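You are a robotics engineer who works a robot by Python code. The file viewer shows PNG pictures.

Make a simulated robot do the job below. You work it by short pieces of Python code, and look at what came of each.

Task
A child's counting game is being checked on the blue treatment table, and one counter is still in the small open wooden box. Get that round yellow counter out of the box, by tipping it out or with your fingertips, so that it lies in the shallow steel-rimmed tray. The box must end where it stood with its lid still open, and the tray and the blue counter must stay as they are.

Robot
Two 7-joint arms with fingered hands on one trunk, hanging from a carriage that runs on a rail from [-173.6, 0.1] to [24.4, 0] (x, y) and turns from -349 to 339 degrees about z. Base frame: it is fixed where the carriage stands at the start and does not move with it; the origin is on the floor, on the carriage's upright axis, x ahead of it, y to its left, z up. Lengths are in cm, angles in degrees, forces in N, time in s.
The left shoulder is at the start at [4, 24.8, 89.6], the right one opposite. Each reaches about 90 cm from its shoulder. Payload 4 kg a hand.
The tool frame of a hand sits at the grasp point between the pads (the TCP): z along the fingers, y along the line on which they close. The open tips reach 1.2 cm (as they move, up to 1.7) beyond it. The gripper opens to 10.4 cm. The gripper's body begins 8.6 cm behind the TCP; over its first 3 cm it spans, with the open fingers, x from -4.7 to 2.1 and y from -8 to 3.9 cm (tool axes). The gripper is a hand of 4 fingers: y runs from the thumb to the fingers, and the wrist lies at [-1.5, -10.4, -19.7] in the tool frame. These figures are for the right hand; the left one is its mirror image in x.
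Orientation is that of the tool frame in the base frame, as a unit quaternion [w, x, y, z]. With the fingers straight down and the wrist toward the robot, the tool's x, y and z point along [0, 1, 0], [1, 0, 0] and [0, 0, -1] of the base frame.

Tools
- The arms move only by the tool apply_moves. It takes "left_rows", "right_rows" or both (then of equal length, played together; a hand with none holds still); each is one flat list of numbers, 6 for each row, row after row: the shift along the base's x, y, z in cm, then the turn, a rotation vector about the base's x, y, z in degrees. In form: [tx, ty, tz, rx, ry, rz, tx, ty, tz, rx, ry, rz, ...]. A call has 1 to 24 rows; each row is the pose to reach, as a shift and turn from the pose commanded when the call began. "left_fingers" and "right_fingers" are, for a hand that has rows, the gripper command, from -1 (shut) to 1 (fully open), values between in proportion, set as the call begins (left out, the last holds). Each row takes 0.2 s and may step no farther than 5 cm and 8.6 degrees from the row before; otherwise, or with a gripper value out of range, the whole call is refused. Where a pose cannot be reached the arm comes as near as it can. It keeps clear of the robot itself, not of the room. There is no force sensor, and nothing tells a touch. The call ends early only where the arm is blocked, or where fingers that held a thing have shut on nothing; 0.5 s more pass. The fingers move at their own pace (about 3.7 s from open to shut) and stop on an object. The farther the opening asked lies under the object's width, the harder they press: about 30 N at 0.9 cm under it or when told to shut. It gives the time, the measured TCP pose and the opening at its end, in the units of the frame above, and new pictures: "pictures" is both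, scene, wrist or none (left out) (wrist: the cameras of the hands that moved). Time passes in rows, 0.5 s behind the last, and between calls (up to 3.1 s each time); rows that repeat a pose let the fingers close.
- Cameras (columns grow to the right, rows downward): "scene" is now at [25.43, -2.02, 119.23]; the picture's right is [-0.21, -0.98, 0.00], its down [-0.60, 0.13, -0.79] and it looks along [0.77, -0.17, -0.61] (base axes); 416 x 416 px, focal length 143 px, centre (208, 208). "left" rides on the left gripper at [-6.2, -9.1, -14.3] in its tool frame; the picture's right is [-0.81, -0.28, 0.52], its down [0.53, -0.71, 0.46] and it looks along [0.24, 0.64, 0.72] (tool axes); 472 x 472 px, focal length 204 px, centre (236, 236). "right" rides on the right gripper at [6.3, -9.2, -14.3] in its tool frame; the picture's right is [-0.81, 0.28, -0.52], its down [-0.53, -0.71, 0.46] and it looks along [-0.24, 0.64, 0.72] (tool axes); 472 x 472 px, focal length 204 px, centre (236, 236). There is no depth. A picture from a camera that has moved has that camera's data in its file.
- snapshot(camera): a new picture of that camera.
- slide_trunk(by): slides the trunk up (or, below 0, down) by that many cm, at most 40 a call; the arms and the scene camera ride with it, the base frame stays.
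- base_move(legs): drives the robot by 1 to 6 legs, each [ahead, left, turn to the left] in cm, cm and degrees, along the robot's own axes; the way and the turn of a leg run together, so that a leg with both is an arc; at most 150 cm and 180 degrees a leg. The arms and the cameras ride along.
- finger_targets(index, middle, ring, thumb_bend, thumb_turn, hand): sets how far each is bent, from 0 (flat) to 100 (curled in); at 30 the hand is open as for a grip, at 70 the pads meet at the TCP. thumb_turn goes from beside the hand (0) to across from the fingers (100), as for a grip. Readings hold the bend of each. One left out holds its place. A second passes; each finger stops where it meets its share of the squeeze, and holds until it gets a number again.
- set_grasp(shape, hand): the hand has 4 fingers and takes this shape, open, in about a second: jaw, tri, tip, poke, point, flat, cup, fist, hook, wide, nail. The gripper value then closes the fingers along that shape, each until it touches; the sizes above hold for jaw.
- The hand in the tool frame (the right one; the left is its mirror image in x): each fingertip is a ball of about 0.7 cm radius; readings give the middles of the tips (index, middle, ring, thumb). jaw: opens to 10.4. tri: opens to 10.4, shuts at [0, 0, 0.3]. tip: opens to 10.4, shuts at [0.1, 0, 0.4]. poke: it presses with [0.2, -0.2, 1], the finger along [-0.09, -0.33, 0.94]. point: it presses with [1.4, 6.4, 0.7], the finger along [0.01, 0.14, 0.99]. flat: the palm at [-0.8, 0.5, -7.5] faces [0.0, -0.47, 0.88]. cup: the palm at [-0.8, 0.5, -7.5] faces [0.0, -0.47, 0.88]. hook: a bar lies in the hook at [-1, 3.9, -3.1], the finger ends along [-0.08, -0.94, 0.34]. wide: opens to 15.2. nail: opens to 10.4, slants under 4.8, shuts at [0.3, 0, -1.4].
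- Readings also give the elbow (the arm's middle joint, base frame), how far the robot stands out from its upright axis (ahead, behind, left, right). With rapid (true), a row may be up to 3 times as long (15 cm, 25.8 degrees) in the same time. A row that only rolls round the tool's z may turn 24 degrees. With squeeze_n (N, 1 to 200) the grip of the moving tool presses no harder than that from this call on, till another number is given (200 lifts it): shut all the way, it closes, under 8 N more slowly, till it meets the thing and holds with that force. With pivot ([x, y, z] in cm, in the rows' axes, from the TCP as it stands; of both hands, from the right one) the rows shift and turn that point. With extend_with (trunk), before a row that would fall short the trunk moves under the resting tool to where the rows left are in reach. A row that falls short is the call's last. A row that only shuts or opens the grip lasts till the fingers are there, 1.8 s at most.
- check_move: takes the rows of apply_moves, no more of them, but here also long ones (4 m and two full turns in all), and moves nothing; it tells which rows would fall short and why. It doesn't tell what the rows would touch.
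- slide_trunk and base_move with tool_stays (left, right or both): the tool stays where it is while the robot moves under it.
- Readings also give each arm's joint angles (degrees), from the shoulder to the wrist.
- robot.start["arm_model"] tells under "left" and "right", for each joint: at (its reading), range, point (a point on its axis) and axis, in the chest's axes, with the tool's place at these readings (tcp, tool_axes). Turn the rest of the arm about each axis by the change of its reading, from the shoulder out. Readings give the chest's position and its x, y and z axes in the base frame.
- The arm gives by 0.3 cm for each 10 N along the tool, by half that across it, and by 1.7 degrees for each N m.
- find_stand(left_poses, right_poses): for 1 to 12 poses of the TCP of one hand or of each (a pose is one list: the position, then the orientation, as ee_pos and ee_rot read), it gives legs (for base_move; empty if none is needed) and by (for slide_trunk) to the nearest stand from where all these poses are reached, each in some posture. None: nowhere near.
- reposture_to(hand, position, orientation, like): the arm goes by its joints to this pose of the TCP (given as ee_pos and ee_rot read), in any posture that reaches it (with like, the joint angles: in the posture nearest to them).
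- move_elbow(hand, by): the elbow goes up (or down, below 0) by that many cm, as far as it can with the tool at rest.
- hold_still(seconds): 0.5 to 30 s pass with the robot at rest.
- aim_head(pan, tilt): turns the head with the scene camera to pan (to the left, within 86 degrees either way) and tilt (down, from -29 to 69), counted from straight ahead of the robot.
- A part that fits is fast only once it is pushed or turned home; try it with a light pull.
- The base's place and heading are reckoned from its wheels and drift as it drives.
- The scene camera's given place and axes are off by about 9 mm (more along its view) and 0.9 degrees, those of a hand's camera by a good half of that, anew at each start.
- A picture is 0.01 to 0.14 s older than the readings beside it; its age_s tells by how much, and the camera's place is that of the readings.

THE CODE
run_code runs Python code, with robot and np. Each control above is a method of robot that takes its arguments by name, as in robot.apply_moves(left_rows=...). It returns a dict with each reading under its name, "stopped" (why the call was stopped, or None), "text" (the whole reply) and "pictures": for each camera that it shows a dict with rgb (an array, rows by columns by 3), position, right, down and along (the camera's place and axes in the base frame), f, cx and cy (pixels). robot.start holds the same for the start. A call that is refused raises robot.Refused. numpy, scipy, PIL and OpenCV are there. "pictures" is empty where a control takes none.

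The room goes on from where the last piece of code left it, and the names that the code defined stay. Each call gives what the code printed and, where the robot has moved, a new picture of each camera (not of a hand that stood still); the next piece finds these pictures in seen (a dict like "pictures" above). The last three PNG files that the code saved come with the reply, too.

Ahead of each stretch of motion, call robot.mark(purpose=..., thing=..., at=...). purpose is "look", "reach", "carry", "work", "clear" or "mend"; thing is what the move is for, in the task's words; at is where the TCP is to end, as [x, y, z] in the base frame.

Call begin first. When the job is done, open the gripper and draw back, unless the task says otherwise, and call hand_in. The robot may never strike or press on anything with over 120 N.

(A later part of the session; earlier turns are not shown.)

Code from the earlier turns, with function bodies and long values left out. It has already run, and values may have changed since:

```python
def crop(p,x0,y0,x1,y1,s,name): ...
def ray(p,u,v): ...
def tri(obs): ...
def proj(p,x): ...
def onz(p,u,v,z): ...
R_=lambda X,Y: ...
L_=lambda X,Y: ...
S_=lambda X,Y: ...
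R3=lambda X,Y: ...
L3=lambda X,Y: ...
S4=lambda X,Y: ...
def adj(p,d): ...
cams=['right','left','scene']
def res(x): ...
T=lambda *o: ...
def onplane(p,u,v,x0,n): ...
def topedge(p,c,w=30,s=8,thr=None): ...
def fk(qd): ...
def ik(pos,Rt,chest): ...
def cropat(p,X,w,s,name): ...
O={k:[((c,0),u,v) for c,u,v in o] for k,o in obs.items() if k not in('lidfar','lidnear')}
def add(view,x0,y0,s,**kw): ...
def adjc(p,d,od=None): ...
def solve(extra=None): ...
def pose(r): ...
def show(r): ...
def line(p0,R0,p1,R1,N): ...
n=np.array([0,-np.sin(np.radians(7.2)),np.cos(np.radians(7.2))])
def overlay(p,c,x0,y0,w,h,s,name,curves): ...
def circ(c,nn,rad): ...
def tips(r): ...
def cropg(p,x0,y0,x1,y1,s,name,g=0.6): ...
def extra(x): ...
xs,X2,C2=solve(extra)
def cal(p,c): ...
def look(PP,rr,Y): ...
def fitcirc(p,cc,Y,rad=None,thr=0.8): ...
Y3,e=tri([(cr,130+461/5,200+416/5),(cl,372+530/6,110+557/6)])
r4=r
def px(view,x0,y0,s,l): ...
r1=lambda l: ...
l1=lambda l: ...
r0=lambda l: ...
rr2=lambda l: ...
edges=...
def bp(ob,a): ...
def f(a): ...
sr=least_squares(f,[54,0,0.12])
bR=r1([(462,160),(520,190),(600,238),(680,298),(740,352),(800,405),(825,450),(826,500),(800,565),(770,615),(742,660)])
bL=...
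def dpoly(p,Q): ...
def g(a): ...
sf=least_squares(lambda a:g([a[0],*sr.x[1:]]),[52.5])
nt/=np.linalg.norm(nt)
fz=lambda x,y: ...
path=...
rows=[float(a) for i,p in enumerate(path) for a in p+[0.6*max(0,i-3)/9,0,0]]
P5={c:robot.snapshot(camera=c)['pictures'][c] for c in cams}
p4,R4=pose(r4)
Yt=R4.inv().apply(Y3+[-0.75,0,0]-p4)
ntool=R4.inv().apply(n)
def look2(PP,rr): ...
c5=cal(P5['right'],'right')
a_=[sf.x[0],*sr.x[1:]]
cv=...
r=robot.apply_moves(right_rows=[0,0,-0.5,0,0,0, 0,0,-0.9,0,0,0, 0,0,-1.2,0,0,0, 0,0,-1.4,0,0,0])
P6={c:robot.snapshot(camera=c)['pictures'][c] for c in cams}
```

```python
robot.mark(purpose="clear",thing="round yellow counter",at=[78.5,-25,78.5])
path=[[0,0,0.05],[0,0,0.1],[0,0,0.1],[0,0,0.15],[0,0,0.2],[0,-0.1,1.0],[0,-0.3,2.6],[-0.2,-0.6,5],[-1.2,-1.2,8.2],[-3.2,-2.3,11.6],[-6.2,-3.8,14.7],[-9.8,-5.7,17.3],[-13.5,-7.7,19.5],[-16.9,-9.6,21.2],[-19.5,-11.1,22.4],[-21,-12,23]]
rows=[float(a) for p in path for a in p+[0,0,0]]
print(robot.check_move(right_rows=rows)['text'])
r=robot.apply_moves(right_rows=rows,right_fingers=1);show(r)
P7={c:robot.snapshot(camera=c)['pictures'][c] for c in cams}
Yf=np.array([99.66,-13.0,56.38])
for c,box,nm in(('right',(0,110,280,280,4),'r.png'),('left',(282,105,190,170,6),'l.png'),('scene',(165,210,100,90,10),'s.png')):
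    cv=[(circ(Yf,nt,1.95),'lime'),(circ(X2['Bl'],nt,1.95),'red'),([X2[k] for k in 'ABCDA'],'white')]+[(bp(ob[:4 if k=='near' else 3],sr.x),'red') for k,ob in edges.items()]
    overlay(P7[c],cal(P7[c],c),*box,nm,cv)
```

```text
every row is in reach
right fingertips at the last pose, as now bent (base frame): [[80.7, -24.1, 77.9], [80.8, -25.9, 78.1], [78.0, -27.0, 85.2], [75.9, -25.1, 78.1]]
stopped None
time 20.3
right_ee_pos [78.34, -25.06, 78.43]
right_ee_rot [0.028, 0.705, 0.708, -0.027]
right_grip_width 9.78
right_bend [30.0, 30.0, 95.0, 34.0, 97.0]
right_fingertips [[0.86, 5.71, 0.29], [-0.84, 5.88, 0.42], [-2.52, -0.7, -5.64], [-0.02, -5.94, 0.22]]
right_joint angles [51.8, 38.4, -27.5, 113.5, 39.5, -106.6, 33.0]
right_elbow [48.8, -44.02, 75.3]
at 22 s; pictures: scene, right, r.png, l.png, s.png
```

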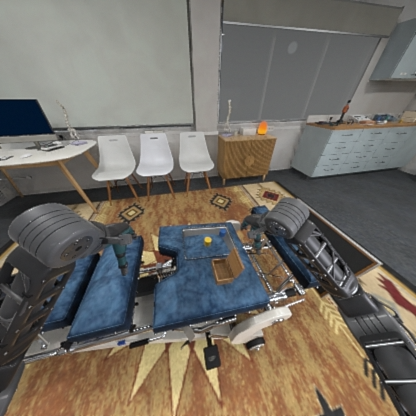

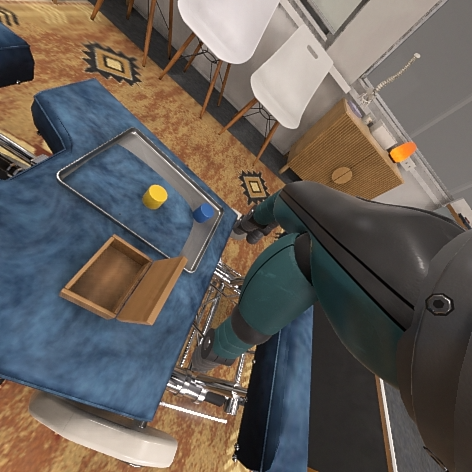

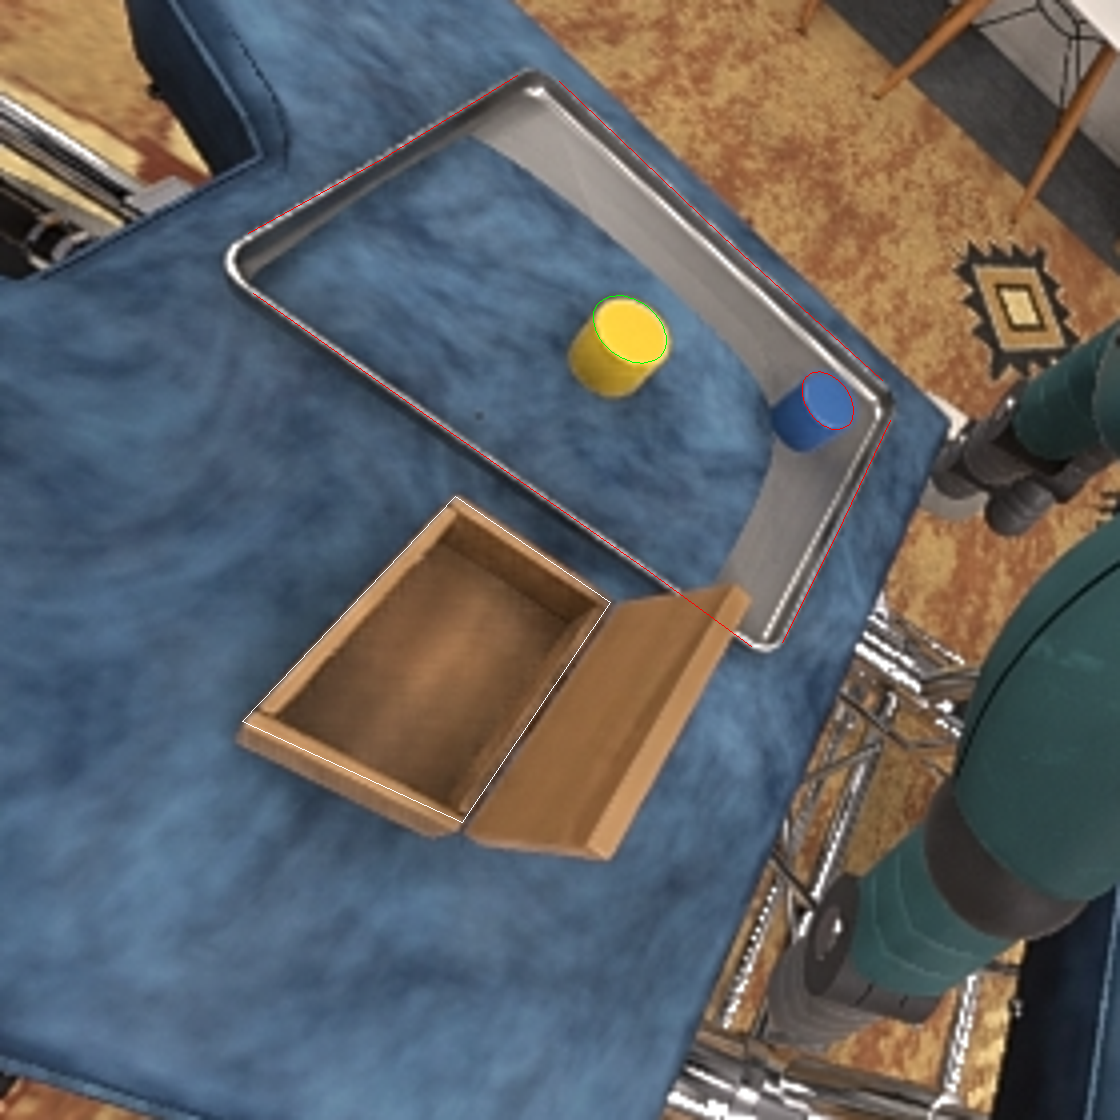

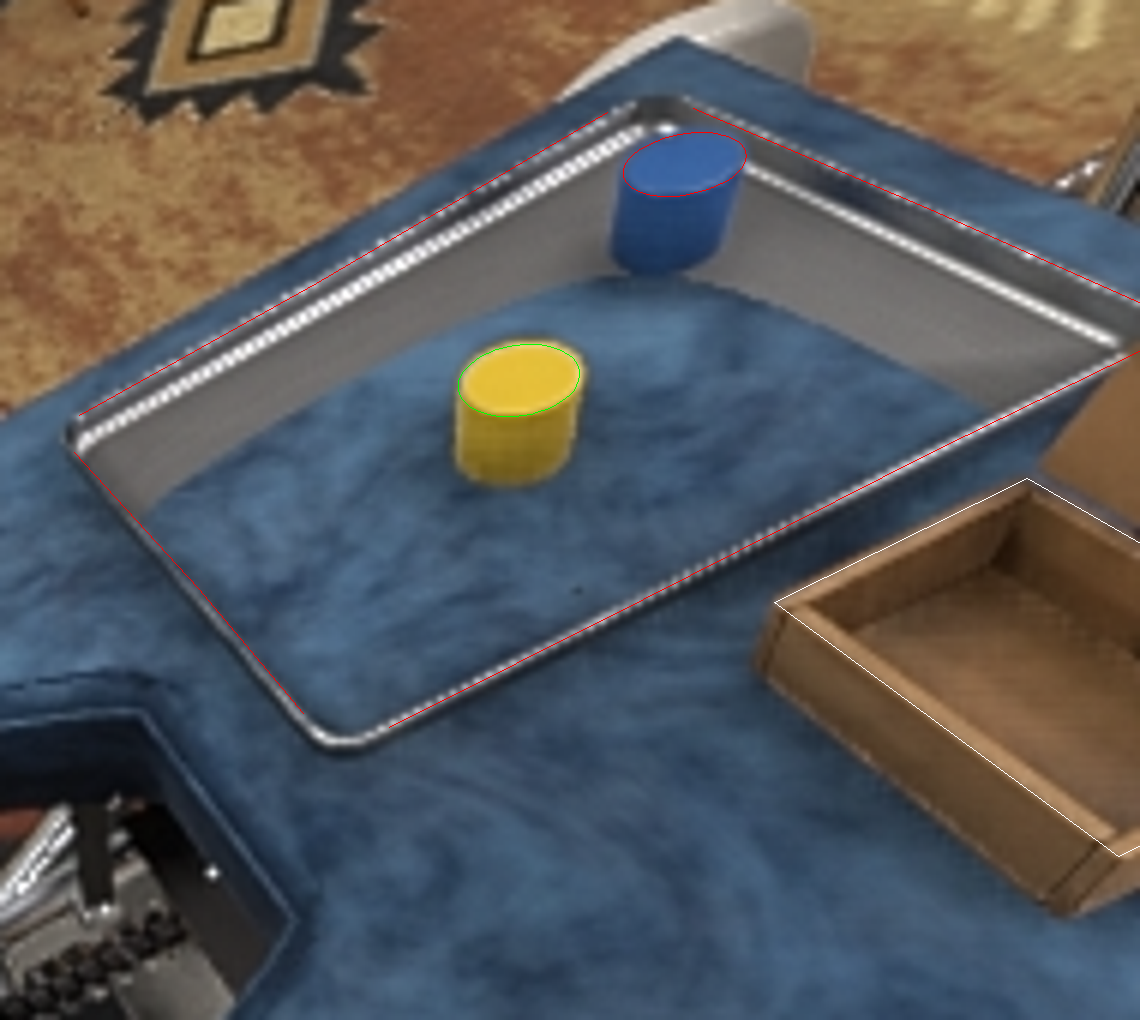

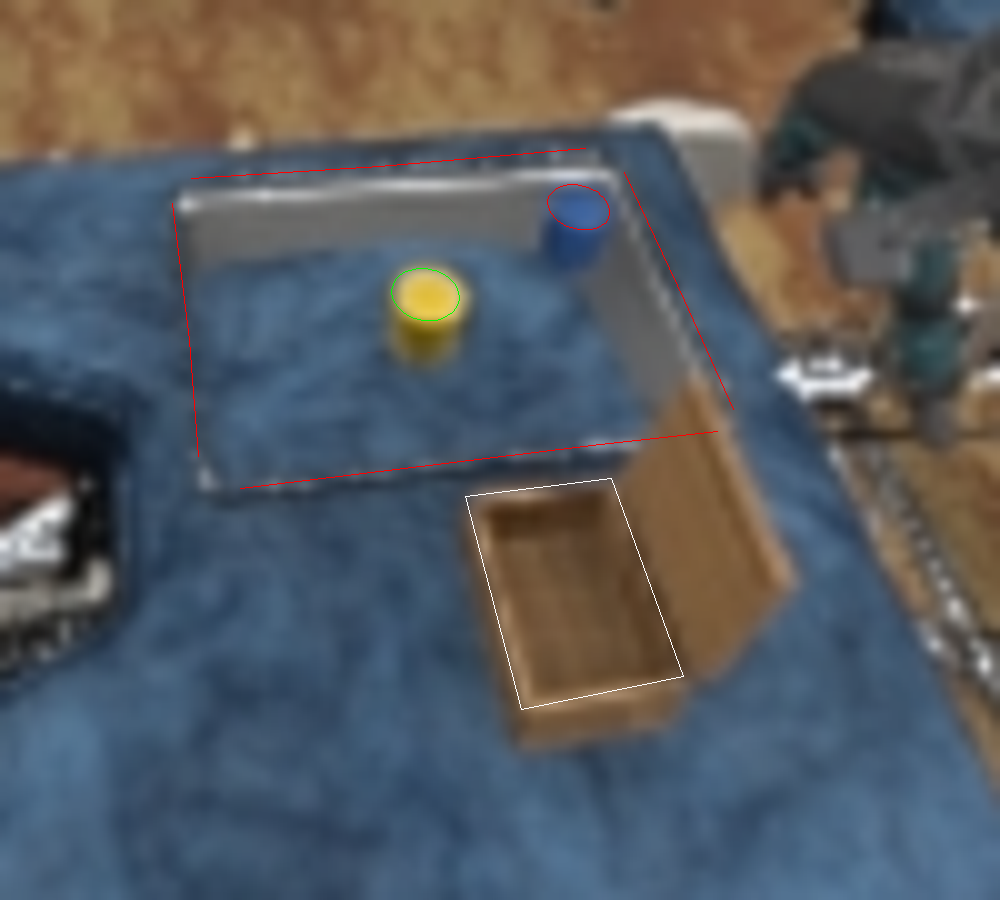

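Request:
hand_in()

```text
Handed in.
```

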